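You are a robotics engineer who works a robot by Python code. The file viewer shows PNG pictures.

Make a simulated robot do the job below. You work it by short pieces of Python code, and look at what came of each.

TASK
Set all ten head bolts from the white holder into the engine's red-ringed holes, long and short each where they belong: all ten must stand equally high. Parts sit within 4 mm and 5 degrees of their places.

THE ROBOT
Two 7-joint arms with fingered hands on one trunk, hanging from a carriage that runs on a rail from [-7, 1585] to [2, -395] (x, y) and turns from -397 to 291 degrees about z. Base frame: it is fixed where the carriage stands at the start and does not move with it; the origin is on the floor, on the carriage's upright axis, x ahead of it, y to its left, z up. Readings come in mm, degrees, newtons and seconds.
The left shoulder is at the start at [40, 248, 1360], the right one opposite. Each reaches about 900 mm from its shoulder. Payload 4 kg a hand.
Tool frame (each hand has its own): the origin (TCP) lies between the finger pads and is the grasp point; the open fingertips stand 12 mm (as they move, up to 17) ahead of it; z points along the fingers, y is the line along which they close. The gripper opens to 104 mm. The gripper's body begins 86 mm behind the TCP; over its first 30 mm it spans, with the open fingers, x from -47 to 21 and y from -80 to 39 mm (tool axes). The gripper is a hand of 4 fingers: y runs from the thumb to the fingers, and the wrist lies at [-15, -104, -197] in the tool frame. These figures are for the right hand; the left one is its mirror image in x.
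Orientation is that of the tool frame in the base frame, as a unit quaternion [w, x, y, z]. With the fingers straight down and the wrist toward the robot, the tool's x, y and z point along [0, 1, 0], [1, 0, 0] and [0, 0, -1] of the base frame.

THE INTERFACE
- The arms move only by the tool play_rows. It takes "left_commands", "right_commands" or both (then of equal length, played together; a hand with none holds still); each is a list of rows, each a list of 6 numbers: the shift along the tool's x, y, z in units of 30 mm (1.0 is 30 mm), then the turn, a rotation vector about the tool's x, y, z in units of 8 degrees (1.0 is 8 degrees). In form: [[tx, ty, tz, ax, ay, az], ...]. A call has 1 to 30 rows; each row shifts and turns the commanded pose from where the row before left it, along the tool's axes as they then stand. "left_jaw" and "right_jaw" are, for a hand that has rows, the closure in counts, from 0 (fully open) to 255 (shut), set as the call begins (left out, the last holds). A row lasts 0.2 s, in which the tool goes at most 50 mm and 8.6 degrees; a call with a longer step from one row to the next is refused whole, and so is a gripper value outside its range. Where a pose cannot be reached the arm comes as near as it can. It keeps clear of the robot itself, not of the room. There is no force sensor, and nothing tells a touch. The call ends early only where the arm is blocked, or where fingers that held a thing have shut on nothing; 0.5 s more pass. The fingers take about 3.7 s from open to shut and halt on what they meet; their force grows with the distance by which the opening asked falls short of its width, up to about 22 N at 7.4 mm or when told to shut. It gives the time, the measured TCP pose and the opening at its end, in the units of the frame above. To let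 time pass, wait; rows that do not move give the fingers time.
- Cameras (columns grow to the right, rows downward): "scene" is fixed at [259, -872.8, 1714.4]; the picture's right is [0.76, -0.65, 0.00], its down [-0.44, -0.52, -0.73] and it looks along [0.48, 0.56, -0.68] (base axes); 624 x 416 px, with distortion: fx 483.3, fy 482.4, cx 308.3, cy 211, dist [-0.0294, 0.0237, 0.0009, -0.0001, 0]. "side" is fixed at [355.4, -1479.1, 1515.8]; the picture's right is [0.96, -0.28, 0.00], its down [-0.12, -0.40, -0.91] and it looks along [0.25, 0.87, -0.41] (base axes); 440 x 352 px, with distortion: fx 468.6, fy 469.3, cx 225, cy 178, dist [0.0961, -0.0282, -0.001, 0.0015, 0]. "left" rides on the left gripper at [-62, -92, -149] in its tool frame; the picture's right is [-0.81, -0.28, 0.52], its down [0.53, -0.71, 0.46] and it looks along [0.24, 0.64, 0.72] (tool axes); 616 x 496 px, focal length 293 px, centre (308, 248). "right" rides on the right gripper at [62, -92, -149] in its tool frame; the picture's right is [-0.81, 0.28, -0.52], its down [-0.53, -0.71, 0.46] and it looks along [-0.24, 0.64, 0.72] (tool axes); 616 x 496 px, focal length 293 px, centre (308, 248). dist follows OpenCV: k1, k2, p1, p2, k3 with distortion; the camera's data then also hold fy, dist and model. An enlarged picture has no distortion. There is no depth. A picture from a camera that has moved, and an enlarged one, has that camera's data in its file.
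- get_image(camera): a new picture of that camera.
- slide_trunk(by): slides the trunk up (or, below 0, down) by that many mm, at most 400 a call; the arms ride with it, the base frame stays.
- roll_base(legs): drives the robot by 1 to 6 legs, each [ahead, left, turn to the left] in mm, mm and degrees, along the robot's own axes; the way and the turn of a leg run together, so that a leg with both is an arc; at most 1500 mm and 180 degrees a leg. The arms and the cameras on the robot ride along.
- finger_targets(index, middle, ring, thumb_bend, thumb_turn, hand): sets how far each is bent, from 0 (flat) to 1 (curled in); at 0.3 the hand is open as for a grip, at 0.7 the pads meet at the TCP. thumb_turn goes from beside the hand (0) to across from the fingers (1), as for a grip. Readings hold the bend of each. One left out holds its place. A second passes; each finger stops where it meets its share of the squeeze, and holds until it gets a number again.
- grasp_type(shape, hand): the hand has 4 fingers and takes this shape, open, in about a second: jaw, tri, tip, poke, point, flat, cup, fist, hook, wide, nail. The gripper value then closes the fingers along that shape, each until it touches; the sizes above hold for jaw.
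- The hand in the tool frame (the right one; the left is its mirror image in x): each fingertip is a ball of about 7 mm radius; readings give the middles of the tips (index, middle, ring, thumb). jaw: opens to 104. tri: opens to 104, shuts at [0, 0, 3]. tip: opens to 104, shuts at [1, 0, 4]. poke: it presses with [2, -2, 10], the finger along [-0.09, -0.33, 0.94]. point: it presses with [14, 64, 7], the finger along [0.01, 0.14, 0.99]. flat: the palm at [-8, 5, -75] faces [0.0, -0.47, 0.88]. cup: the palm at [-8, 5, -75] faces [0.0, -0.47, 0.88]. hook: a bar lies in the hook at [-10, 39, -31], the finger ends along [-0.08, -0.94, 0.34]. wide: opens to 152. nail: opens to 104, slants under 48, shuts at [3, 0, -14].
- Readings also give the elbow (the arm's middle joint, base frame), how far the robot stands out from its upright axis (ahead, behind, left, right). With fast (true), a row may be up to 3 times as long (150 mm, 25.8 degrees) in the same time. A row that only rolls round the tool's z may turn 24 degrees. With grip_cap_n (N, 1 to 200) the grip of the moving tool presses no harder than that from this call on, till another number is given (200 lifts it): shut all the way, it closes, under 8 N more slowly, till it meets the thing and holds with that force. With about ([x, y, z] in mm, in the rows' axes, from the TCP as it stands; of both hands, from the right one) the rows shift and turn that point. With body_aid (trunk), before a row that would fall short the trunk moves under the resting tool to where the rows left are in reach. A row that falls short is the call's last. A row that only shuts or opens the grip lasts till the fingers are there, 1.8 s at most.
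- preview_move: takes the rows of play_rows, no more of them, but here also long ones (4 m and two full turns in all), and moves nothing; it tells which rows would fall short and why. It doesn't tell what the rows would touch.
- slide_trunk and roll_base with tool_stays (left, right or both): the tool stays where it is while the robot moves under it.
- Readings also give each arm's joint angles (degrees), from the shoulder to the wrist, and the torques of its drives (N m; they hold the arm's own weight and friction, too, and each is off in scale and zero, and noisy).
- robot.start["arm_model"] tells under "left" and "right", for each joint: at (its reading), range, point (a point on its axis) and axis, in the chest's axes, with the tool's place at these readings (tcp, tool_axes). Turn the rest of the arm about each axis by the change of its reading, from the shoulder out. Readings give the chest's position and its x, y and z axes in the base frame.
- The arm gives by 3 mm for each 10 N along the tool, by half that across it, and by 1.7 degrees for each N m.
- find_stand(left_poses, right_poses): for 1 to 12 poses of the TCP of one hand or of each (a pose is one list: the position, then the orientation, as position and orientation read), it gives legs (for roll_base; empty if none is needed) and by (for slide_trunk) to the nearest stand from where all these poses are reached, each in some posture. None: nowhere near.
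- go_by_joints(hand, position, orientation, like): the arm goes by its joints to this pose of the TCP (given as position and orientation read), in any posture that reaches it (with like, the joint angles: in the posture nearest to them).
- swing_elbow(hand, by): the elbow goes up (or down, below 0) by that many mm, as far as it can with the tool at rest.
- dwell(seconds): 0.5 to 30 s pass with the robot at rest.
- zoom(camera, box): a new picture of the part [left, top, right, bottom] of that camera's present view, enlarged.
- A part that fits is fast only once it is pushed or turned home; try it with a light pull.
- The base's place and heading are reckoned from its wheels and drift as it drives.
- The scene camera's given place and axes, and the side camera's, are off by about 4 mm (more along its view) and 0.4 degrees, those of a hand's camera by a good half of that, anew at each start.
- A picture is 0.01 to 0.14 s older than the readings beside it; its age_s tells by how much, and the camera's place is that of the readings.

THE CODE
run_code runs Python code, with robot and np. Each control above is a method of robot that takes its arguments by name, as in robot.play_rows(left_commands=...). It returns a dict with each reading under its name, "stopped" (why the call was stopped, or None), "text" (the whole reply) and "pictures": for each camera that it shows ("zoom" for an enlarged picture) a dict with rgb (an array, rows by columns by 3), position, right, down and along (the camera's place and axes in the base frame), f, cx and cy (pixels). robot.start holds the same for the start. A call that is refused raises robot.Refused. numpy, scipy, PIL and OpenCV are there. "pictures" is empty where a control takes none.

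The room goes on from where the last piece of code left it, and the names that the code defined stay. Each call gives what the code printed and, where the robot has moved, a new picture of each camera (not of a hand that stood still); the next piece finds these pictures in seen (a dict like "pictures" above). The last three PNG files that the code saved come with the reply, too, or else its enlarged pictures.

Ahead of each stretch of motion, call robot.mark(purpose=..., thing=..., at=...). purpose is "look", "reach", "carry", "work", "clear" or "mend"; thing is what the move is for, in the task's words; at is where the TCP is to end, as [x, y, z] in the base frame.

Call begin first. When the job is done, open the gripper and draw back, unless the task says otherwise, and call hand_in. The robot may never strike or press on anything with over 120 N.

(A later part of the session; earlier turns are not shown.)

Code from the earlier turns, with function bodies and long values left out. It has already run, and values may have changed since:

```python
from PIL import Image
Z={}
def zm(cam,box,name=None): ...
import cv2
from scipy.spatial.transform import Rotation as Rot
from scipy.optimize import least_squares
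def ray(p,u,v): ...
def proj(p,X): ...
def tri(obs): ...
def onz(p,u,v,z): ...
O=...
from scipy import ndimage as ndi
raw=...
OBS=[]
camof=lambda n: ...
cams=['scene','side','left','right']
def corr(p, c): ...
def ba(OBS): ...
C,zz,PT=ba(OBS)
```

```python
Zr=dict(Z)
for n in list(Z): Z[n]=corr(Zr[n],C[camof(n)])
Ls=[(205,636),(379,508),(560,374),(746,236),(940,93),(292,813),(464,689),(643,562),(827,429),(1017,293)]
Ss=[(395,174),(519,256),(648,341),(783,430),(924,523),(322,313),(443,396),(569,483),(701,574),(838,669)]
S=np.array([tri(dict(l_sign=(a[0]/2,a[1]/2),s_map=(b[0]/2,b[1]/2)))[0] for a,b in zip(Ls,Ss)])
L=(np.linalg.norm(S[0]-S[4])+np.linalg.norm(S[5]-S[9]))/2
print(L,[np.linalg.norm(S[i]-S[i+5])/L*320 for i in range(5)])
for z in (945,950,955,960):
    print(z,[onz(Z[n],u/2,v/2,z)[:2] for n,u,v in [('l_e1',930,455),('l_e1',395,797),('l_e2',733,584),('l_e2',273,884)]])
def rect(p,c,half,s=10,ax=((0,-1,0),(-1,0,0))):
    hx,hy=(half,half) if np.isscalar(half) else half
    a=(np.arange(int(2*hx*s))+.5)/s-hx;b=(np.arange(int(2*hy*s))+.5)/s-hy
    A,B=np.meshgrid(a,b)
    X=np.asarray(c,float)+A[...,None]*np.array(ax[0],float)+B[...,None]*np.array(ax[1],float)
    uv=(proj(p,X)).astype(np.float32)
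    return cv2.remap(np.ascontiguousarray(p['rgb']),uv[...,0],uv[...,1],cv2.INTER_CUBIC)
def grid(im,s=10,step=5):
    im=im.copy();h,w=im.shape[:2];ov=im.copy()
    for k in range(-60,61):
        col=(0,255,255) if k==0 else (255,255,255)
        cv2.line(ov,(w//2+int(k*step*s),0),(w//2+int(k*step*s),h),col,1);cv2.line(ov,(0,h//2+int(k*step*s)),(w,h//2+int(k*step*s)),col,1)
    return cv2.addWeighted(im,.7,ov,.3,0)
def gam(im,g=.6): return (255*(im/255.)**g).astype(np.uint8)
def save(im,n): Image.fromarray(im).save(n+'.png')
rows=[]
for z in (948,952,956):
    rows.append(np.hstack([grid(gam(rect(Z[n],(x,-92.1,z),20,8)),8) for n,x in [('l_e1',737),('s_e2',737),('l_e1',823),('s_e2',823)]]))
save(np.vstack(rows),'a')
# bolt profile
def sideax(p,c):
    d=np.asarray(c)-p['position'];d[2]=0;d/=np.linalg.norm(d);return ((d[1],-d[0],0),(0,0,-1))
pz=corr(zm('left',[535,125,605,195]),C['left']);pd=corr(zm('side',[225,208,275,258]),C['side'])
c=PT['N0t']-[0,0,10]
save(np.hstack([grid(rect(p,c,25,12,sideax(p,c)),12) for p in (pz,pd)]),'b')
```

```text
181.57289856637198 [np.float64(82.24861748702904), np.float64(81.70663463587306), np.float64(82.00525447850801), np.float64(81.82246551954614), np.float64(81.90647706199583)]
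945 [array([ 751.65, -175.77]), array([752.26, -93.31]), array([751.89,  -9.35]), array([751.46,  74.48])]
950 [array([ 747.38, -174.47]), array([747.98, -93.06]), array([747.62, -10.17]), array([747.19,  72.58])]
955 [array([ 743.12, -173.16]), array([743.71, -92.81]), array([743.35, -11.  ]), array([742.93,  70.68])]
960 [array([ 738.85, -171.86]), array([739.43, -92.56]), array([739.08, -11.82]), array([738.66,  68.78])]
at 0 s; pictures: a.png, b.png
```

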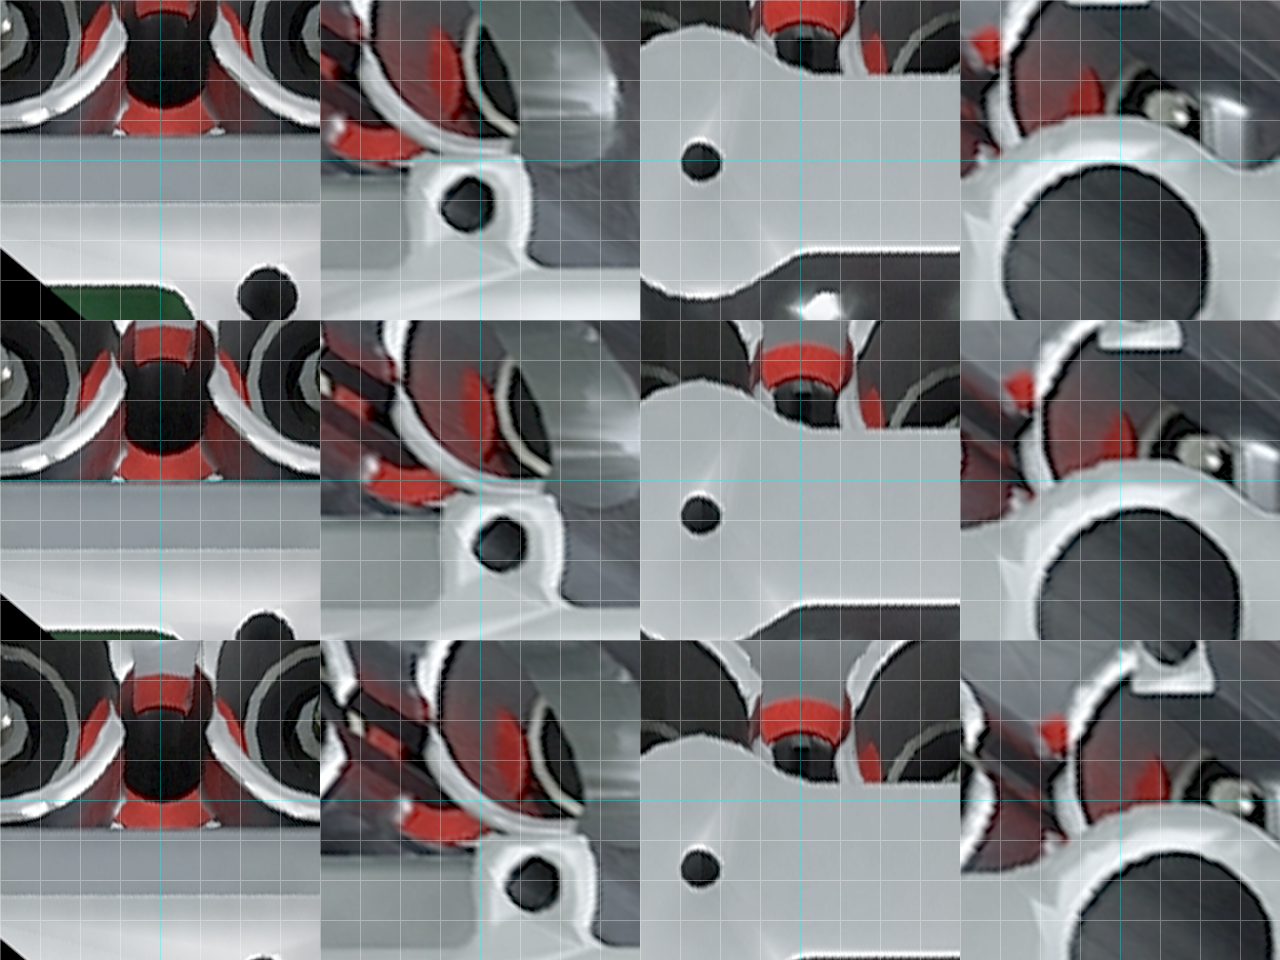

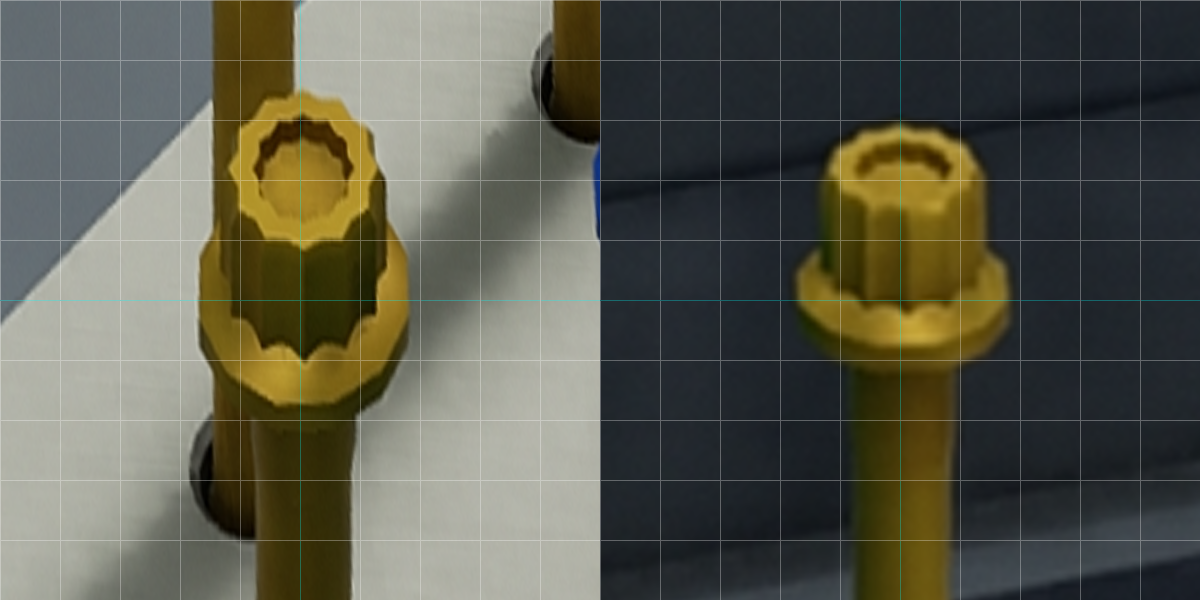

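```python
rows=[]
for z in (960,962):
    rows.append(np.hstack([grid(gam(rect(Z[n],(x,-92.1,z),16,10),.45),10) for n,x in [('l_e1',739),('s_e2',739),('l_e1',821),('s_e2',821)]]))
save(np.vstack(rows),'a')
AM=robot.start['arm_model']
def fk(q,h='right'):
    m=AM[h];R=np.eye(3);t=np.zeros(3);pts=[]
    for i in range(7):
        a=np.array(m['axis'][i]);p=np.array(m['point'][i])
        pts.append(R@p+t)
        Ri=Rot.from_rotvec(a/np.linalg.norm(a)*np.radians(q[i]-m['at'][i])).as_matrix()
        t=R@(p-Ri@p)+t;R=R@Ri
    return R@np.array(m['tcp'])+t,R@np.array(m['tool_axes']).T,np.array(pts)
Rdown=np.array([[0,1,0],[1,0,0],[0,0,-1.]])
Rz=lambda a:Rot.from_euler('z',a,degrees=True).as_matrix()
def quat(R):
    q=Rot.from_matrix(R).as_quat();return [float(q[3]),float(q[0]),float(q[1]),float(q[2])]
rng_=np.array(AM['right']['range'])
def ik(P,R,q0,w=.02):
    mid=rng_.mean(1);hw=(rng_[:,1]-rng_[:,0])/2
    def f(q):
        p,r,_=fk(q)
        return np.concatenate([p-P,np.degrees(Rot.from_matrix(r@R.T).as_rotvec())*3,w*(q-q0)*.2,.5*((q-mid)/hw)**4])
    s=least_squares(f,np.clip(q0,rng_[:,0]+1,rng_[:,1]-1),bounds=(rng_[:,0],rng_[:,1]),max_nfev=40)
    return s.x,np.linalg.norm(s.fun[:6])
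T=[(779,-581,830),(722,-381,862),(779,-581,1000),(750,-380,1170),(739,-172,1170),(739,-172,1020),(821,148,1170),(821,148,1020),(739,148,1170)]
for yaw in (0,20,40):
    print(yaw,robot.find_stand(right_poses=[list(t)+quat(Rz(yaw)@Rdown) for t in T])['text'])
for th,by,dz,yaw in [(45,-100,-30,0),(55,-130,-30,0),(55,-130,-30,20),(55,-130,0,20),(55,-130,-80,20)]:
    print(th,by,dz,yaw);q=np.array(AM['right']['at'])
    for t in T:
        P=Rz(-th)@(np.array(t)-[0,by,1360+dz]);q,e=ik(P,Rz(yaw-th)@Rdown,q)
        print('  ',t,q.round(0),round(e,1),(Rz(th)@fk(q)[2][3]+[0,by,1360+dz]).round(0))
```

```text
0 legs: [[0.3, -70.5, 0.0], [0.0, 0.0, 60.0]]
by: -200.0
20 legs: [[0.7, -145.5, 0.0], [0.0, 0.0, 60.0]]
by: -100.0
40 legs: [[1.4, -295.5, 0.0], [0.0, 0.0, 90.0]]
by: -200.0
45 -100 -30 0
   (779, -581, 830) [ -4.  46.  60.  38.  48. -48. -38.] 0.0 [ 381. -426. 1122.]
   (722, -381, 862) [-16.  23.  48.  91.  26. -60.   3.] 0.0 [ 265. -396. 1046.]
   (779, -581, 1000) [-16.  47.  70.  66.  44. -70. -21.] 0.0 [ 355. -460. 1135.]
   (750, -380, 1170) [-25.  55.  63. 104.  47. -91.  19.] 0.0 [ 363. -486. 1176.]
   (739, -172, 1170) [-17.  79.  30. 110.  53. -86.  57.] 0.0 [ 439. -466. 1277.]
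   (739, -172, 1020) [-18.  71.  13. 108.  39. -71.  63.] 0.0 [ 421. -468. 1229.]
   (821, 148, 1170) [ 81.  31. -60.  50.  36. -83.  57.] 0.0 [ 512. -146. 1298.]
   (821, 148, 1020) [ 70.  30. -64.  45.  34. -69.  63.] 0.0 [ 500. -144. 1240.]
   (739, 148, 1170) [ 74.  38. -58.  74.  36. -95.  68.] 0.0 [ 519. -186. 1272.]
55 -130 -30 0
   (779, -581, 830) [-16.  39.  79.  45.  45. -51. -39.] 0.0 [ 380. -417. 1104.]
   (722, -381, 862) [-17.  14.  64.  95.  24. -62.  -4.] 0.0 [ 267. -362. 1031.]
   (779, -581, 1000) [-22.  40.  87.  70.  40. -74. -24.] 0.0 [ 367. -442. 1117.]
   (750, -380, 1170) [-31.  46.  78. 108.  45. -95.  15.] 0.0 [ 376. -468. 1152.]
   (739, -172, 1170) [-30.  64.  52. 116.  45. -95.  51.] 0.0 [ 450. -448. 1218.]
   (739, -172, 1020) [-29.  52.  36. 113.  30. -80.  52.] 0.0 [ 405. -447. 1154.]
   (821, 148, 1170) [ 67.  38. -33.  60.  19. -91.  52.] 0.0 [ 525. -138. 1248.]
   (821, 148, 1020) [ 55.  37. -37.  56.  19. -77.  60.] 0.0 [ 510. -153. 1196.]
   (739, 148, 1170) [  59.   42.  -34.   81.   22. -103.   62.] 0.0 [ 525. -169. 1221.]
55 -130 -30 20
   (779, -581, 830) [-17.  52.  74.  22.  68. -55. -71.] 0.0 [ 425. -434. 1159.]
   (722, -381, 862) [-27.  22.  60.  90.  47. -59. -22.] 0.0 [ 276. -420. 1063.]
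   (779, -581, 1000) [-29.  46.  87.  59.  58. -76. -46.] 0.0 [ 378. -465. 1150.]
   (750, -380, 1170) [-33.  47.  82. 102.  58. -92.  -5.] 0.0 [ 375. -474. 1159.]
   (739, -172, 1170) [-29.  60.  56. 114.  54. -88.  28.] 0.0 [ 437. -451. 1200.]
   (739, -172, 1020) [-27.  46.  41. 111.  39. -73.  24.] 0.0 [ 385. -442. 1130.]
   (821, 148, 1170) [ 64.  43. -31.  64.  31. -83.  34.] 0.0 [ 532. -168. 1243.]
   (821, 148, 1020) [ 51.  42. -34.  60.  29. -68.  40.] 0.0 [ 516. -183. 1191.]
   (739, 148, 1170) [ 55.  46. -29.  85.  31. -93.  45.] 0.0 [ 529. -198. 1216.]
55 -130 0 20
   (779, -581, 830) [-10.  55.  88.  10.  53. -51. -81.] 7.2 [ 444. -423. 1201.]
   (722, -381, 862) [ 10.  59.  64.   2.  53. -67. -71.] 93.9 [ 487. -375. 1219.]
   (779, -581, 1000) [-11.  45.  95.  56.  38. -81. -56.] 0.0 [ 408. -418. 1156.]
   (750, -380, 1170) [-27.  43.  78. 103.  53. -93.  -8.] 0.0 [ 371. -454. 1161.]
   (739, -172, 1170) [-23.  55.  51. 114.  48. -88.  25.] 0.0 [ 426. -439. 1197.]
   (739, -172, 1020) [-24.  41.  39. 109.  36. -72.  21.] 0.0 [ 372. -429. 1138.]
   (821, 148, 1170) [ 57.  38. -20.  64.  22. -83.  31.] 0.0 [ 518. -155. 1241.]
   (821, 148, 1020) [ 46.  36. -22.  58.  20. -67.  35.] 0.0 [ 496. -167. 1193.]
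   (739, 148, 1170) [ 48.  41. -21.  85.  24. -93.  41.] 0.0 [ 512. -189. 1211.]
55 -130 -80 20
   (779, -581, 830) [-23.  46.  79.  41.  62. -62. -59.] 0.0 [ 392. -446. 1090.]
   (722, -381, 862) [-25.  21.  65.  96.  45. -68. -21.] 0.0 [ 280. -414. 1010.]
   (779, -581, 1000) [-29.  48.  92.  63.  56. -82. -43.] 0.0 [ 385. -468. 1110.]
   (750, -380, 1170) [-35.  52.  86. 101.  61. -97.  -3.] 0.0 [ 394. -479. 1137.]
   (739, -172, 1170) [-31.  66.  62. 112.  59. -91.  29.] 0.0 [ 453. -452. 1181.]
   (739, -172, 1020) [-29.  51.  46. 113.  44. -78.  26.] 0.0 [ 402. -451. 1105.]
   (821, 148, 1170) [ 71.  43. -34.  62.  32. -87.  33.] 0.0 [ 537. -160. 1221.]
   (821, 148, 1020) [ 56.  45. -38.  63.  33. -72.  40.] 0.0 [ 527. -187. 1165.]
   (739, 148, 1170) [ 64.  48. -35.  83.  36. -96.  45.] 0.0 [ 539. -194. 1201.]
at 0 s; pictures: scene, side, a.png
```

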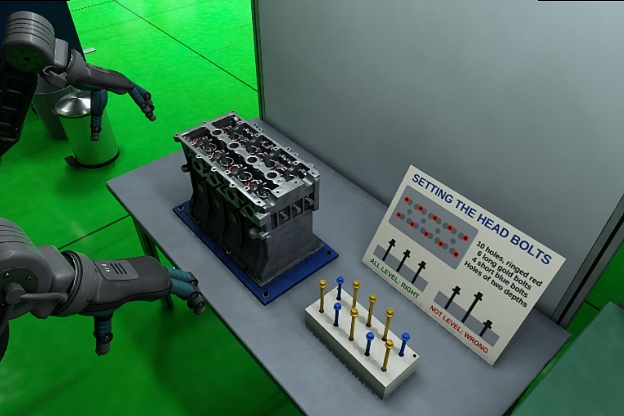

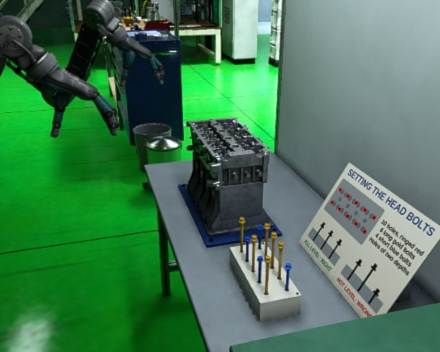

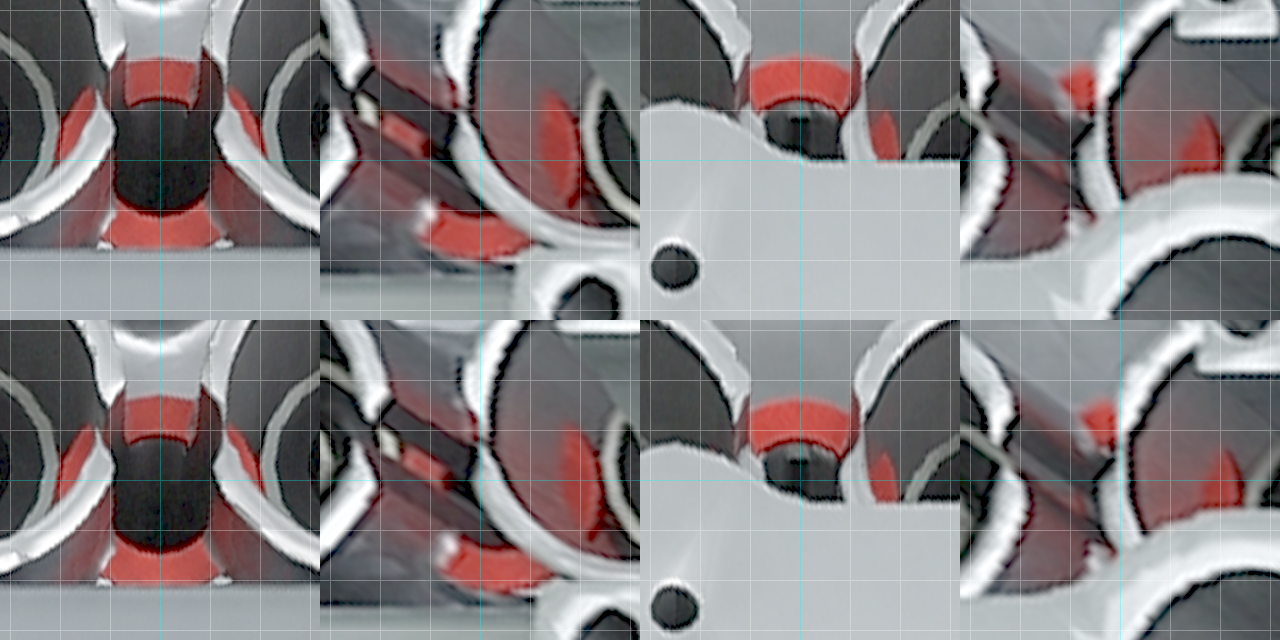

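```python
Z['d_sign']=corr(zm('side',[285,150,440,330],'d_sign'),C['side'])
print('holder bottom corner',tri(dict(s_hold=(366,398),d_hold=(192,341),r_hold=(405,477))))
print('holder bottom corner',tri(dict(s_hold=(135,172),l_hold=(423,465),r_hold=(43,253))))
Z['l_full']=corr(robot.start['pictures']['left'],C['left']);Z['r_full']=corr(robot.start['pictures']['right'],C['right'])
print('sign bl',tri(dict(s_sign=(124,200),l_hold=(119,296),r_full=(235,160))))
print('sign tl',tri(dict(s_sign=(216,19),l_full=(396,53),r_full=(290,68))))
print('sign br',onz(Z['s_sign'],368,396,722))
for th,by,dz,yaw in [(62,-150,-80,0),(62,-150,-60,0)]:
    print(th,by,dz,yaw);q=np.array(AM['right']['at'])
    for t in T:
        P=Rz(-th)@(np.array(t)-[0,by,1360+dz]);q,e=ik(P,Rz(yaw-th)@Rdown,q)
        print('  ',t,q.round(0),round(e,1),(Rz(th)@fk(q)[2][3]+[0,by,1360+dz]).round(0))
```

```text
holder bottom corner (array([ 697.22, -612.58,  700.58]), array([0.58, 1.12, 1.46]))
holder bottom corner (array([ 695.38, -353.08,  699.81]), array([0.23, 0.22, 0.39]))
sign bl (array([ 940.04, -305.66,  707.32]), array([0.57, 0.54, 0.96]))
sign tl (array([1092.07, -303.2 ,  962.89]), array([0.74, 0.62, 1.16]))
sign br [ 931.51 -723.51  722.  ]
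62 -150 -80 0
   (779, -581, 830) [-25.  34.  90.  57.  44. -58. -33.] 0.0 [ 368. -422. 1050.]
   (722, -381, 862) [-18.  11.  75. 103.  25. -71.  -5.] 0.0 [ 276. -353.  980.]
   (779, -581, 1000) [-28.  38. 100.  75.  40. -81. -24.] 0.0 [ 382. -440. 1076.]
   (750, -380, 1170) [ -39.   46.   93.  108.   47. -101.   15.] 0.0 [ 402. -464. 1121.]
   (739, -172, 1170) [ -38.   62.   70.  117.   48. -102.   49.] 0.0 [ 471. -434. 1175.]
   (739, -172, 1020) [-34.  47.  52. 117.  32. -88.  48.] 0.0 [ 415. -437. 1099.]
   (821, 148, 1170) [ 68.  46. -31.  63.  21. -97.  51.] 0.0 [ 543. -135. 1217.]
   (821, 148, 1020) [ 54.  49. -36.  65.  26. -83.  62.] 0.0 [ 537. -166. 1167.]
   (739, 148, 1170) [  61.   50.  -31.   84.   26. -108.   62.] 0.0 [ 545. -163. 1196.]
62 -150 -60 0
   (779, -581, 830) [-26.  34.  87.  54.  47. -55. -34.] 0.0 [ 370. -424. 1073.]
   (722, -381, 862) [-19.  11.  73. 101.  25. -67.  -5.] 0.0 [ 272. -355. 1001.]
   (779, -581, 1000) [-28.  37.  99.  74.  40. -78. -24.] 0.0 [ 377. -438. 1091.]
   (750, -380, 1170) [ -37.   43.   91.  109.   46. -100.   15.] 0.0 [ 393. -461. 1129.]
   (739, -172, 1170) [ -37.   60.   67.  117.   46. -101.   49.] 0.0 [ 464. -435. 1183.]
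   (739, -172, 1020) [-33.  45.  49. 117.  30. -86.  47.] 0.0 [ 407. -434. 1109.]
   (821, 148, 1170) [ 64.  45. -26.  64.  18. -96.  51.] 0.0 [ 538. -134. 1220.]
   (821, 148, 1020) [ 50.  46. -30.  64.  21. -82.  61.] 0.0 [ 528. -162. 1170.]
   (739, 148, 1170) [  57.   50.  -29.   84.   25. -107.   62.] 0.0 [ 542. -166. 1204.]
at 0 s; pictures: d_sign.png
```

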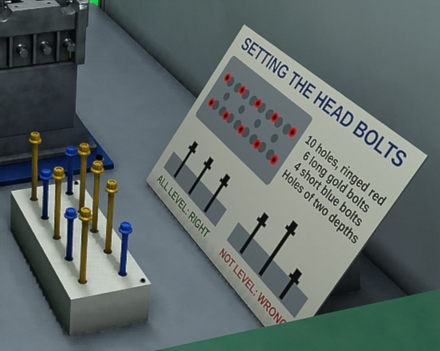

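```python
LOG=[]
def show(r):
    global last
    last=r;LOG.append({k:v for k,v in r.items() if k!='pictures'})
    print('t',r['time_s'],'stop',r['stopped'],'P',r['right_position'],'q',r['right_orientation'],'w',r['right_gripper_width'])
    print('  tips',r.get('right_fingertips'),'J',r.get('right_joint angles'),'tq',r.get('right_joint torques'),'chest',r.get('chest position'))
robot.mark(purpose='reach',thing='head bolts in the white holder',at=[572,-90,1192])
r=robot.roll_base(legs=[[0.7,-160,0],[0,0,62]]);show(r);print(r['text'])
```

```text
t 4.2 stop None P [572.6, -85.5, 1192.2] q [0.0, 0.242, 0.97, 0.001] w 103.6
  tips [[6.0, 57.6, 2.6], [-11.1, 58.5, 4.3], [-27.3, 59.0, -0.1], [0.4, -58.9, 2.0]] J [-24.9, 43.8, 57.3, 137.1, 67.5, -96.4, 5.4] tq [2.18, 8.67, 3.94, 3.22, 0.03, 0.66, -0.09] chest [0.2, -157.6, 1360.5]
time_s: 4.2
left_position: [253.2, 287.0, 1184.5]
left_orientation: [0.0, 0.243, 0.97, 0.0]
left_gripper_width: 103.6
left_shape: jaw
left_bend: [0.3, 0.3, 0.3, 0.3, 0.97]
left_fingertips: [[-5.2, 58.1, 2.9], [10.1, 59.3, 3.7], [27.6, 60.2, 0.5], [0.3, -59.3, 2.1]]
left_joint angles: [39.2, -5.7, -36.9, 109.2, -3.6, -114.4, 35.7]
left_joint torques: [14.75, -4.31, 2.35, 4.66, -0.33, 0.5, 0.14]
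left_elbow: [-53.4, 168.9, 1125.3]
right_position: [572.6, -85.5, 1192.2]
right_orientation: [0.0, 0.242, 0.97, 0.001]
right_gripper_width: 103.6
right_shape: jaw
right_bend: [0.3, 0.3, 0.3, 0.3, 0.97]
right_fingertips: [[6.0, 57.6, 2.6], [-11.1, 58.5, 4.3], [-27.3, 59.0, -0.1], [0.4, -58.9, 2.0]]
right_joint angles: [-24.9, 43.8, 57.3, 137.1, 67.5, -96.4, 5.4]
right_joint torques: [2.18, 8.67, 3.94, 3.22, 0.03, 0.66, -0.09]
right_elbow: [417.7, -417.1, 1153.9]
trunk travel left (down, up): [-482.0, 281.0]
robot x, y, heading: [1.8, -156.6, 61.8]
stands out: [587.0, 116.0, 310.0, 569.0]
chest position: [0.2, -157.6, 1360.5]
chest axes: [[0.4703, 0.8825, -0.0001], [-0.8825, 0.4703, -0.0001], [0.0, 0.0001, 1.0]]
at 4 s; pictures: scene, right, left, side
```

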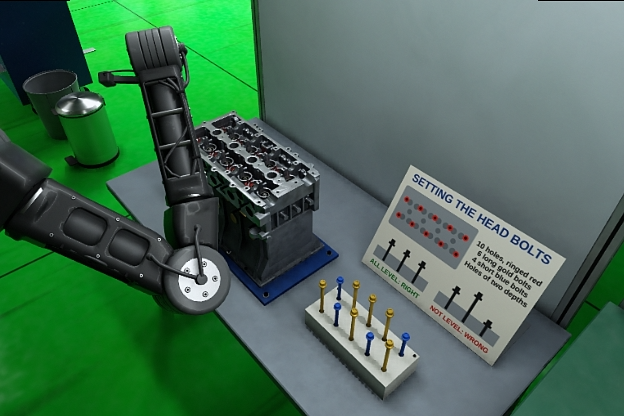

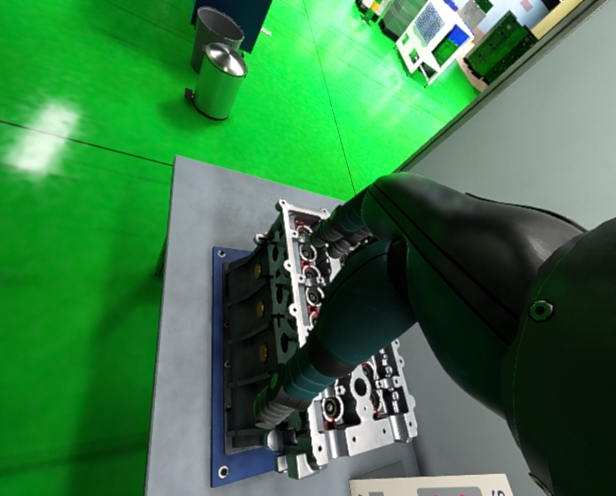

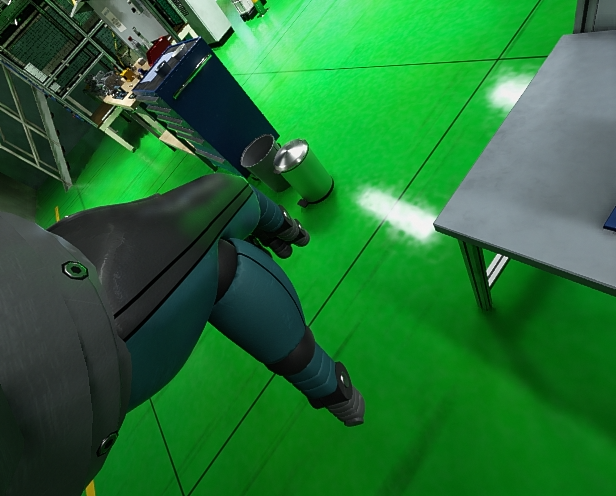

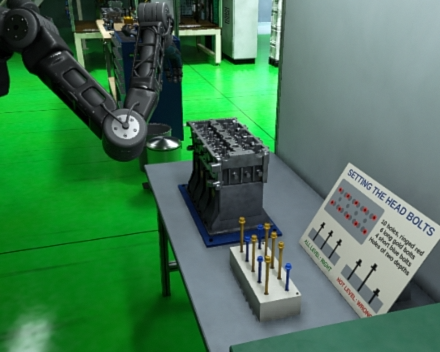

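```python
FR={k:(13. if k.startswith('sp') else 2.5 if k[0]=='m' else 3.3) for k in PT if k[0] not in 'NF'}
def findcirc(p,X,r,search=5,s=10):
    half=r+search+3
    uv=proj(p,X);h,w=p['rgb'].shape[:2]
    if (np.asarray(X)-p['position'])@p['along']<50: return None
    m=p['f']*(r+1)/((np.asarray(X)-p['position'])@p['along'])
    if not(m<uv[0]<w-m and m<uv[1]<h-m): return None
    g=rect(p,X,half,s).astype(np.float32).mean(2);g=cv2.GaussianBlur(g,(0,0),1.5)
    n=int((r+1.5)*s);yy,xx=np.mgrid[-n:n+1,-n:n+1];rr=np.hypot(xx,yy)/s
    mask=((rr<r+1.4)&(rr>r-1.4)).astype(np.float32);tm=(rr>r).astype(np.float32)
    k=mask*(tm-(tm*mask).sum()/mask.sum());k/=np.sqrt((k**2).sum())
    num=cv2.filter2D(g,-1,k);m1=cv2.filter2D(g,-1,mask);m2=cv2.filter2D(g*g,-1,mask)
    sc=num/np.sqrt(np.maximum(m2-m1**2/mask.sum(),0)+mask.sum()*36)
    c0=g.shape[0]/2-.5;Y,Xx=np.mgrid[:g.shape[0],:g.shape[1]]
    sc[np.hypot(Y-c0,Xx-c0)>search*s]=-1
    iy,ix=np.unravel_index(sc.argmax(),sc.shape)
    if sc.max()<.68: return None
    an=np.linspace(0,2*np.pi,48,endpoint=False);rs=np.arange((r-1.2)*s,(r+1.2)*s,.5)
    pr=ndi.map_coordinates(g,[iy+np.sin(an)[:,None]*rs,ix+np.cos(an)[:,None]*rs],order=1)
    d=np.maximum(np.gradient(pr,axis=1),0)**2;re=(d*rs).sum(1)/(d.sum(1)+1e-6)
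    A=np.stack([np.cos(an),np.sin(an),np.ones(48)],1);c=np.linalg.lstsq(A,re,rcond=None)[0]
    if np.std(A@c-re)>.03*s*10 : return None
    a=(ix+c[0]+.5)/s-half;b=(iy+c[1]+.5)/s-half
    return np.asarray(X)+[-b,-a,0],sc.max(),c[2]/s
def feats(p,search=5):
    out={}
    for k,r in FR.items():
        f=findcirc(p,PT[k],r,search)
        if f is not None: out[k]=(proj(p,f[0]),f[0]-PT[k],f[1],f[2])
    return out
for n,box in [('q1',[295,370,425,475]),('q2',[250,195,353,278]),('q3',[265,260,368,343]),('q4',[330,325,433,408])]:
    Zr[n]=zm('right',box);Z[n]=corr(Zr[n],C['right'])
    print(n,{k:(v[1][:2].round(1).tolist(),round(float(v[2]),2),round(v[3],1)) for k,v in feats(Z[n],9).items()})
for n in ['s_e1','s_e2','l_e1','l_e2']:
    print(n,{k:(v[1][:2].round(1).tolist(),round(float(v[2]),2),round(float(v[3]),1)) for k,v in feats(Z[n],3).items()})
save(Z['q1']['rgb'],'a');save(Z['q2']['rgb'],'b');save(Z['q3']['rgb'],'c')
```

```text
q1 {'eA': ([1.7, -0.5], 0.92, np.float64(3.2)), 'eB': ([2.1, -0.3], 0.91, np.float64(3.2)), 'eC': ([2.9, 0.2], 0.91, np.float64(3.2)), 'eD': ([3.1, -0.1], 0.91, np.float64(3.2)), 'fi4': ([2.5, -0.0], 0.86, np.float64(3.3)), 'fo4': ([2.8, 0.1], 0.92, np.float64(3.2)), 'm4': ([2.3, -0.1], 0.8, np.float64(2.1)), 'ni4': ([2.0, -0.0], 0.83, np.float64(3.3))}
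q2 {'eG': ([1.2, 0.4], 0.91, np.float64(3.3)), 'eH': ([1.1, -0.0], 0.85, np.float64(3.2)), 'no1': ([1.3, 0.7], 0.89, np.float64(3.3)), 't0': ([1.5, 0.9], 0.86, np.float64(3.2))}
q3 {'eF': ([1.2, 0.3], 0.95, np.float64(3.3)), 'eG': ([1.2, 0.5], 0.93, np.float64(3.2)), 'ni2': ([1.6, 0.5], 0.88, np.float64(3.3)), 'no2': ([1.4, 0.5], 0.94, np.float64(3.3))}
q4 {'fi4': ([2.6, -0.1], 0.85, np.float64(3.4)), 'fo4': ([2.9, 0.0], 0.92, np.float64(3.3)), 'ni4': ([2.1, -0.1], 0.84, np.float64(3.3)), 'r3': ([2.9, 0.5], 0.9, np.float64(3.2)), 'r4': ([2.9, 0.2], 0.92, np.float64(3.2))}
s_e1 {'eE': ([0.1, 0.1], 0.87, 3.4), 'eF': ([-0.2, 0.0], 0.86, 3.3), 'eG': ([-0.1, -0.0], 0.85, 3.3), 'fi1': ([0.1, 0.2], 0.81, 3.4), 'fi2': ([0.1, 0.1], 0.8, 3.4), 'fi3': ([0.0, 0.0], 0.78, 3.4), 'fo1': ([0.1, 0.0], 0.83, 3.4), 'fo2': ([-0.1, -0.0], 0.87, 3.4), 'fo3': ([0.1, 0.2], 0.86, 3.4), 'm1': ([-0.0, 0.1], 0.81, 2.3), 'm2': ([0.0, 0.1], 0.79, 2.3), 'm3': ([0.0, 0.1], 0.8, 2.3), 'm4': ([0.1, 0.2], 0.82, 2.3), 'ni1': ([-0.2, -0.1], 0.82, 3.4), 'ni2': ([-0.0, -0.2], 0.83, 3.4), 'ni3': ([-0.1, 0.0], 0.82, 3.4), 'ni4': ([0.1, 0.1], 0.82, 3.4), 'no1': ([-0.0, 0.2], 0.83, 3.4), 'no2': ([-0.0, 0.1], 0.85, 3.4), 'no3': ([-0.0, 0.0], 0.86, 3.4), 'r1': ([-0.1, 0.1], 0.87, 3.3), 'r2': ([0.0, -0.0], 0.85, 3.2), 'sp3': ([0.1, 0.1], 0.68, 12.4), 'sp4': ([-0.1, 0.2], 0.68, 12.4), 't0': ([-0.1, -0.1], 0.83, 3.3)}
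s_e2 {'eA': ([-0.1, -0.2], 0.9, 3.3), 'eB': ([-0.2, -0.1], 0.9, 3.3), 'eC': ([0.3, 0.3], 0.9, 3.3), 'eD': ([-0.0, -0.0], 0.9, 3.3), 'eE': ([-0.1, -0.1], 0.88, 3.4), 'fi3': ([-0.0, -0.1], 0.78, 3.4), 'fi4': ([-0.1, -0.2], 0.81, 3.4), 'fo3': ([0.1, 0.2], 0.87, 3.4), 'fo4': ([-0.0, -0.1], 0.89, 3.4), 'm2': ([-0.1, 0.1], 0.78, 2.3), 'm3': ([-0.1, 0.0], 0.81, 2.3), 'm4': ([-0.1, -0.1], 0.82, 2.3), 'ni3': ([-0.3, -0.1], 0.81, 3.5), 'ni4': ([-0.0, -0.2], 0.82, 3.5), 'no3': ([-0.2, -0.2], 0.86, 3.4), 'no4': ([-0.1, -0.1], 0.88, 3.4), 'r3': ([0.0, 0.0], 0.9, 3.3), 'r4': ([-0.0, -0.1], 0.89, 3.3), 'sp3': ([-0.0, -0.0], 0.68, 12.4), 'sp4': ([-0.2, 0.0], 0.68, 12.4)}
l_e1 {'eB': ([-0.1, 0.1], 0.93, 3.3), 'eE': ([-0.0, 0.1], 0.92, 3.3), 'fi4': ([0.1, 0.0], 0.84, 3.4), 'fo4': ([0.2, 0.1], 0.93, 3.4), 'm3': ([0.1, 0.1], 0.82, 2.2), 'm4': ([0.1, 0.1], 0.81, 2.2), 'ni3': ([-0.0, 0.1], 0.83, 3.4), 'ni4': ([0.1, 0.0], 0.81, 3.4), 'no4': ([0.0, 0.1], 0.92, 3.3)}
l_e2 {'eF': ([-0.2, -0.0], 0.93, 3.3), 'fi2': ([0.3, 0.2], 0.83, 3.4), 'fo2': ([0.1, 0.1], 0.93, 3.4), 'm2': ([0.2, 0.1], 0.84, 2.2), 'ni2': ([0.1, -0.1], 0.82, 3.4), 'ni3': ([-0.0, 0.1], 0.83, 3.4), 'no2': ([0.1, 0.0], 0.93, 3.4), 'no3': ([0.0, 0.0], 0.93, 3.4), 'r2': ([0.3, 0.0], 0.92, 3.2)}
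at 4 s; pictures: a.png, b.png, c.png
```

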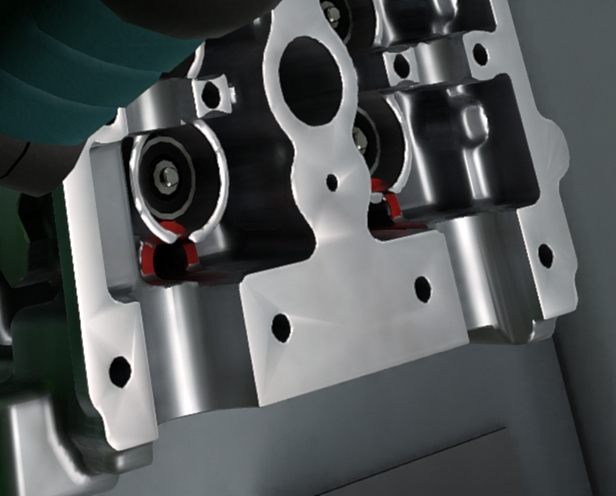

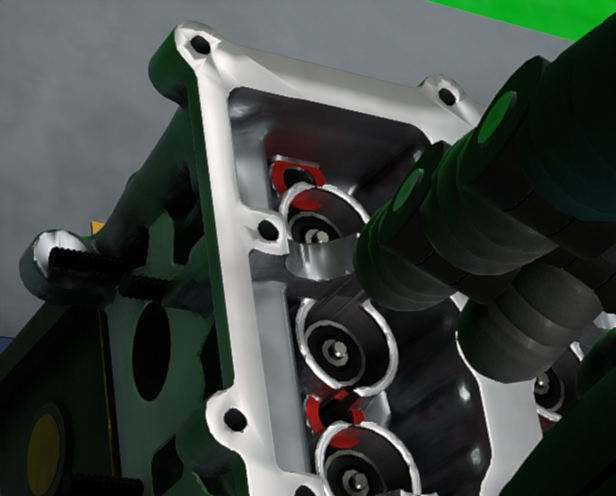

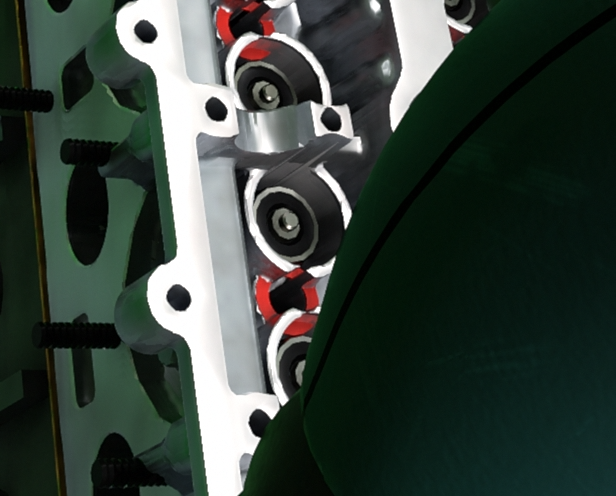

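```python
def Rq(q): return Rot.from_quat([q[1],q[2],q[3],q[0]]).as_matrix()
def pose(r=None):
    r=r or last;return np.array(r['right_position'],float),Rq(r['right_orientation'])
VIEWS=[dict(pose=pose(),pics=['q1','q2','q3','q4'])]
def smooth_path(W,rad=40):
    W=[np.array(w,float) for w in W];pts=[W[0]]
    rads=[rad]*len(W) if np.isscalar(rad) else [0]+list(rad)+[0]
    for i in range(1,len(W)-1):
        a,b,c=W[i-1],W[i],W[i+1];la=np.linalg.norm(b-a);lc=np.linalg.norm(c-b)
        p0=b+(a-b)/la*min(rads[i],la*(.5 if i>1 else 1));p1=b+(c-b)/lc*min(rads[i],lc*(.5 if i<len(W)-2 else 1))
        for t in np.linspace(0,1,12): pts.append((1-t)**2*p0+2*t*(1-t)*b+t*t*p1)
    pts.append(W[-1]);pts=np.array(pts)
    s=np.r_[0,np.cumsum(np.linalg.norm(np.diff(pts,axis=0),axis=1)+1e-9)]
    return pts,s
def sample(W,rad=40,vmax=42,acc=10,nmin=1):
    pts,s=smooth_path(W,rad);L=s[-1];n=nmin
    while True:
        v=np.minimum(vmax,acc*np.minimum(np.arange(n)+.7,np.arange(n)[::-1]+.6))
        if v.sum()>=L: break
        n+=1
    ss=np.cumsum(v)/v.sum()*L
    return np.stack([np.interp(ss,s,pts[:,i]) for i in range(3)],1),ss/L
def torows(P0,R0,Ps,Rs):
    rows=[]
    for P,R in zip(Ps,Rs):
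        rows.append([float(x) for x in np.r_[R0.T@(P-P0)/30,np.degrees(Rot.from_matrix(R0.T@R).as_rotvec())/8]]);P0,R0=P,R
    return rows
CMD=pose()
def plan(W,R1=None,start=None,**kw):
    P0,R0=start or CMD;R1=R0 if R1 is None else R1
    Ps,fr=sample([P0]+list(W),**kw);rv=Rot.from_matrix(R0.T@R1).as_rotvec()
    Rs=[R0@Rot.from_rotvec(rv*f).as_matrix() for f in fr]
    return torows(P0,R0,Ps,Rs),(Ps[-1],Rs[-1])
def go(W,R1=None,jaw=None,cap=None,tail=0,**kw):
    global CMD
    rows,end=plan(W,R1,**kw);rows+=[[0]*6]*tail;a={}
    if jaw is not None:a['right_jaw']=jaw
    if cap is not None:a['grip_cap_n']=cap
    r=robot.play_rows(right_commands=rows,**a);CMD=end;show(r)
    P,R=pose();print('  rows',len(rows),'err',P-CMD[0],np.degrees(Rot.from_matrix(R@CMD[1].T).as_rotvec()))
    if r['stopped']: print(r['text'])
    return r
rows,_=plan([(715,-381,1000),(722,-381.5,890)],Rdown,rad=90)
print(len(rows),robot.preview_move(right_commands=rows)['text'])
Ps=[np.array(t,float) for t in [(722,-381,890),(779,-581,900),(779,-581,825),(779,-581,1000),(750,-380,1170),(739,-172,1200),(821,148,1200),(821,148,1000),(739,148,1200),(739,-172,1200),(739,-172,1000)]]
print(robot.preview_move(right_commands=torows(*CMD,Ps,[Rdown]*len(Ps)))['text'])
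```

```text
16 every row is in reach
right fingertips at the last pose, as now bent (base frame): [[781.0, -376.0, 888.0], [782.0, -393.0, 887.0], [782.0, -410.0, 891.0], [664.0, -382.0, 889.0]]
right hand would fall short: row 8 (row 8: joint 1, 2 at its end (1 is at the shoulder); short by 54.0 mm and 0.0 degrees; another posture of the arm reaches the last pose; with body_aid the robot looks for a place from which the rows are in reach)
right fingertips at the last pose, as now bent (base frame): [[798.0, -166.0, 998.0], [799.0, -184.0, 997.0], [799.0, -200.0, 1001.0], [681.0, -172.0, 999.0]]
at 4 s; pictures: scene, side
```

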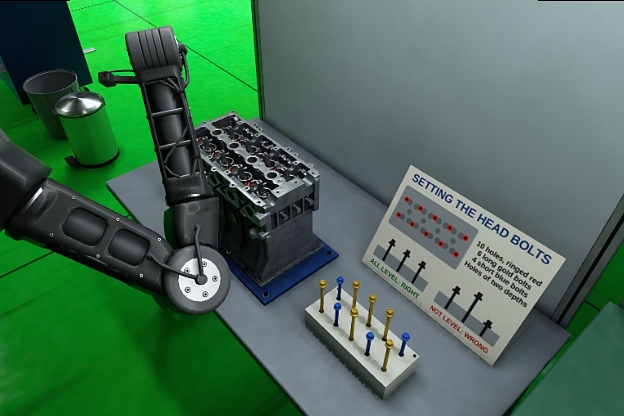

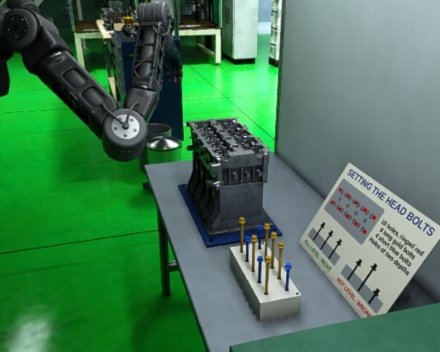

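```python
def pv(L,start=None):
    Ps=[np.array(t[:3],float) for t in L];Rs=[Rz(t[3])@Rdown for t in L]
    t=robot.preview_move(right_commands=torows(*(start or CMD),Ps,Rs))['text'];return t.split('\n')[0][:170]
for yaw in (0,15,30,45):
    for h in [(821,148),(739,148),(821,68),(821,-172)]:
        print(yaw,h,pv([(722,-381,862,0),(722,-381,1000,0),(740,-280,1170,yaw/3),(*h,1170,yaw),(*h,1000,yaw),(*h,1100,yaw),(750,-300,1080,yaw/3),(779,-581,900,0),(779,-581,828,0)]))
```

```text
0 (821, 148) every row is in reach
0 (739, 148) every row is in reach
0 (821, 68) every row is in reach
0 (821, -172) every row is in reach
15 (821, 148) every row is in reach
15 (739, 148) every row is in reach
15 (821, 68) every row is in reach
15 (821, -172) every row is in reach
30 (821, 148) every row is in reach
30 (739, 148) every row is in reach
30 (821, 68) every row is in reach
30 (821, -172) every row is in reach
45 (821, 148) every row is in reach
45 (739, 148) every row is in reach
45 (821, 68) every row is in reach
45 (821, -172) every row is in reach
at 4 s; pictures: scene, side
```

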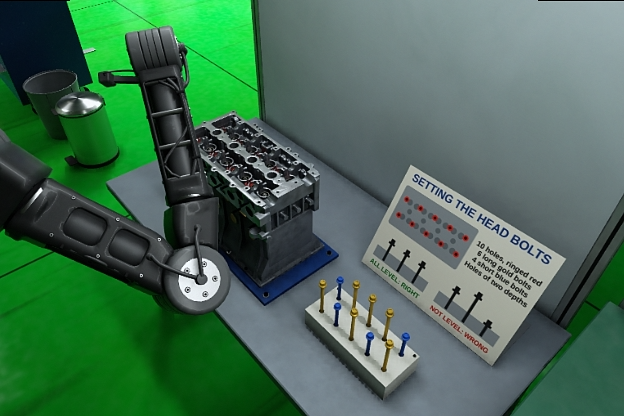

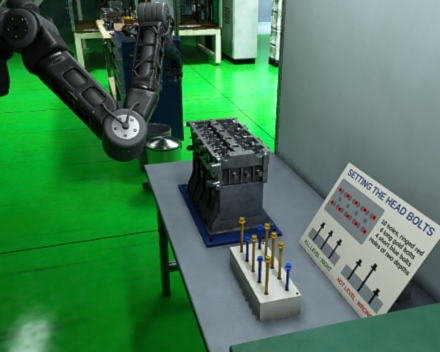

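```python
robot.mark(purpose='reach',thing='long gold head bolt in the holder',at=[723,-380,892])
r=robot.grasp_type(shape='tri',hand='right');show(r);print(r['right_bend'])
CMD=pose()
r=go([(715,-380,1000),(723,-380,892)],Rdown,jaw=170,rad=90)
print(r['right_bend'],r['right_elbow'])
```

```text
t 5.1 stop None P [572.6, -85.2, 1192.2] q [0.0, 0.242, 0.97, 0.001] w 101.9
  tips [[8.6, 57.6, 3.2], [-9.5, 58.8, 4.2], [-25.1, -7.5, -50.4], [0.1, -59.8, 2.4]] J [-24.9, 43.7, 57.3, 137.1, 67.5, -96.4, 5.4] tq [2.19, 9.12, 3.69, 2.83, -0.02, 0.57, -0.05] chest [0.2, -157.5, 1360.5]
[0.31, 0.3, 0.93, 0.3, 0.97]
t 8.7 stop None P [724.1, -380.9, 893.3] q [-0.001, 0.706, 0.708, 0.0] w 35.3
  tips [[8.5, 23.7, 4.3], [-9.1, 24.5, 4.8], [-24.8, -7.2, -55.7], [-0.6, -25.0, 2.7]] J [-25.1, 12.5, 66.9, 97.4, 27.2, -60.4, 1.6] tq [-2.09, 8.74, 3.03, 8.64, -0.04, 0.57, -0.03] chest [0.2, -157.4, 1360.5]
  rows 16 err [ 1.1 -0.9  1.3] [0.08 0.08 0.16]
[0.57, 0.57, 0.95, 0.57, 1.0] [265.8, -392.8, 1071.3]
at 9 s; pictures: scene, right, side
```

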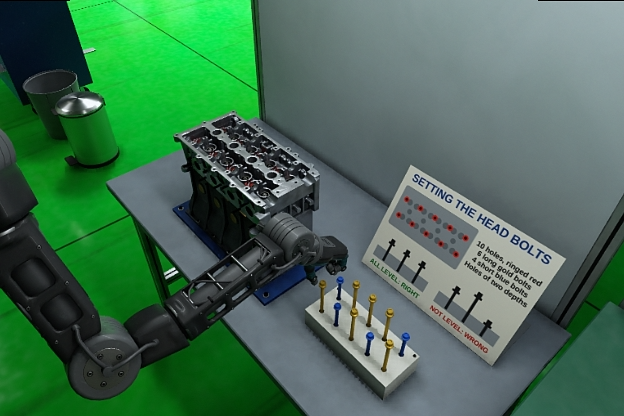

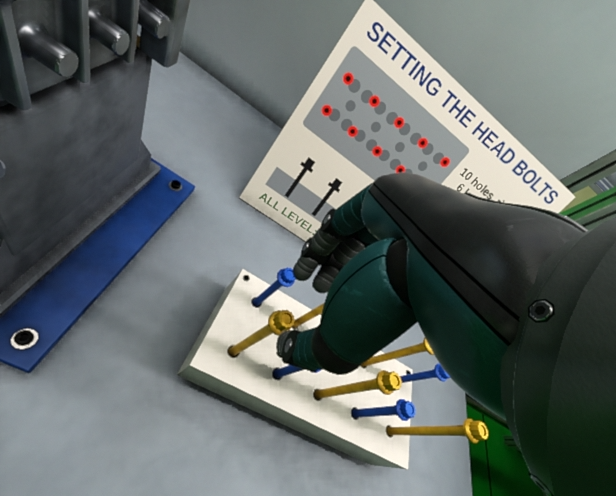

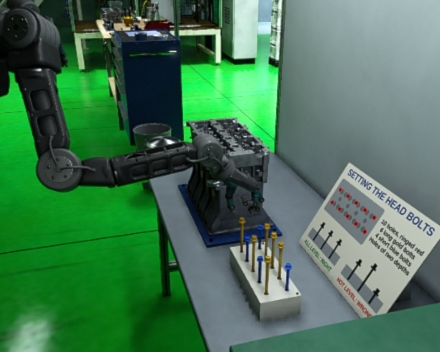

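```python
def rawproj(cam,X):
    if cam=='right':
        p=robot.get_image(camera='right')['pictures']['right'];return proj(p,X)
    p=robot.start['pictures'][cam];d=np.asarray(X,float)-p['position'];z=d@p['along'];x=d@p['right']/z;y=d@p['down']/z
    k1,k2,p1,p2,_=p['dist'];r2=x*x+y*y;f=1+k1*r2+k2*r2*r2
    return np.array([p['cx']+p['f']*(x*f+2*p1*x*y+p2*(r2+2*x*x)),p['cy']+p['fy']*(y*f+p1*(r2+2*y*y)+2*p2*x*y)])
SZ=dict(scene=(624,416),side=(440,352),right=(616,496))
def zat(cam,X,k=6,name=None):
    u,v=rawproj(cam,X);W,H=SZ[cam];w,h=W/k,H/k
    l=min(max(u-w/2,0),W-w);t=min(max(v-h/2,0),H-h)
    p=zm(cam,[int(round(l)),int(round(t)),int(round(l+w)),int(round(t+h))]);q=corr(p,C[cam]);q['raw']=p
    if name: Zr[name]=p;Z[name]=q
    return q
def tipsw(r=None):
    r=r or last;P,R=pose(r);return np.array(r['right_fingertips'])@R.T+P
def draw(p,balls=(),pts=(),g=.7,H=600):
    s=H/p['rgb'].shape[0];im=cv2.resize(gam(p['rgb'],g),None,fx=s,fy=s,interpolation=cv2.INTER_CUBIC)
    for X in balls:
        u=(proj(p,X)+.5)*s-.5;cv2.circle(im,tuple(int(round(a)) for a in u),int(7*s*p['f']/((X-p['position'])@p['along'])),(255,0,255),1)
    for X in pts:
        u=(proj(p,X)+.5)*s-.5;cv2.drawMarker(im,tuple(int(round(a)) for a in u),(0,255,255),cv2.MARKER_CROSS,14,1)
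    return im
tw=tipsw()[[0,1,3]];hp=[v for k,v in PT.items() if k[0] in 'NF']
for c,n,k in [('scene','a',6),('side','b',6),('right','c',3)]:
    p=zat(c,(723,-381,875),k,'h1_'+c);save(draw(p,tw,hp,H=800),n)
```

```text
at 9 s; pictures: a.png, b.png, c.png
```

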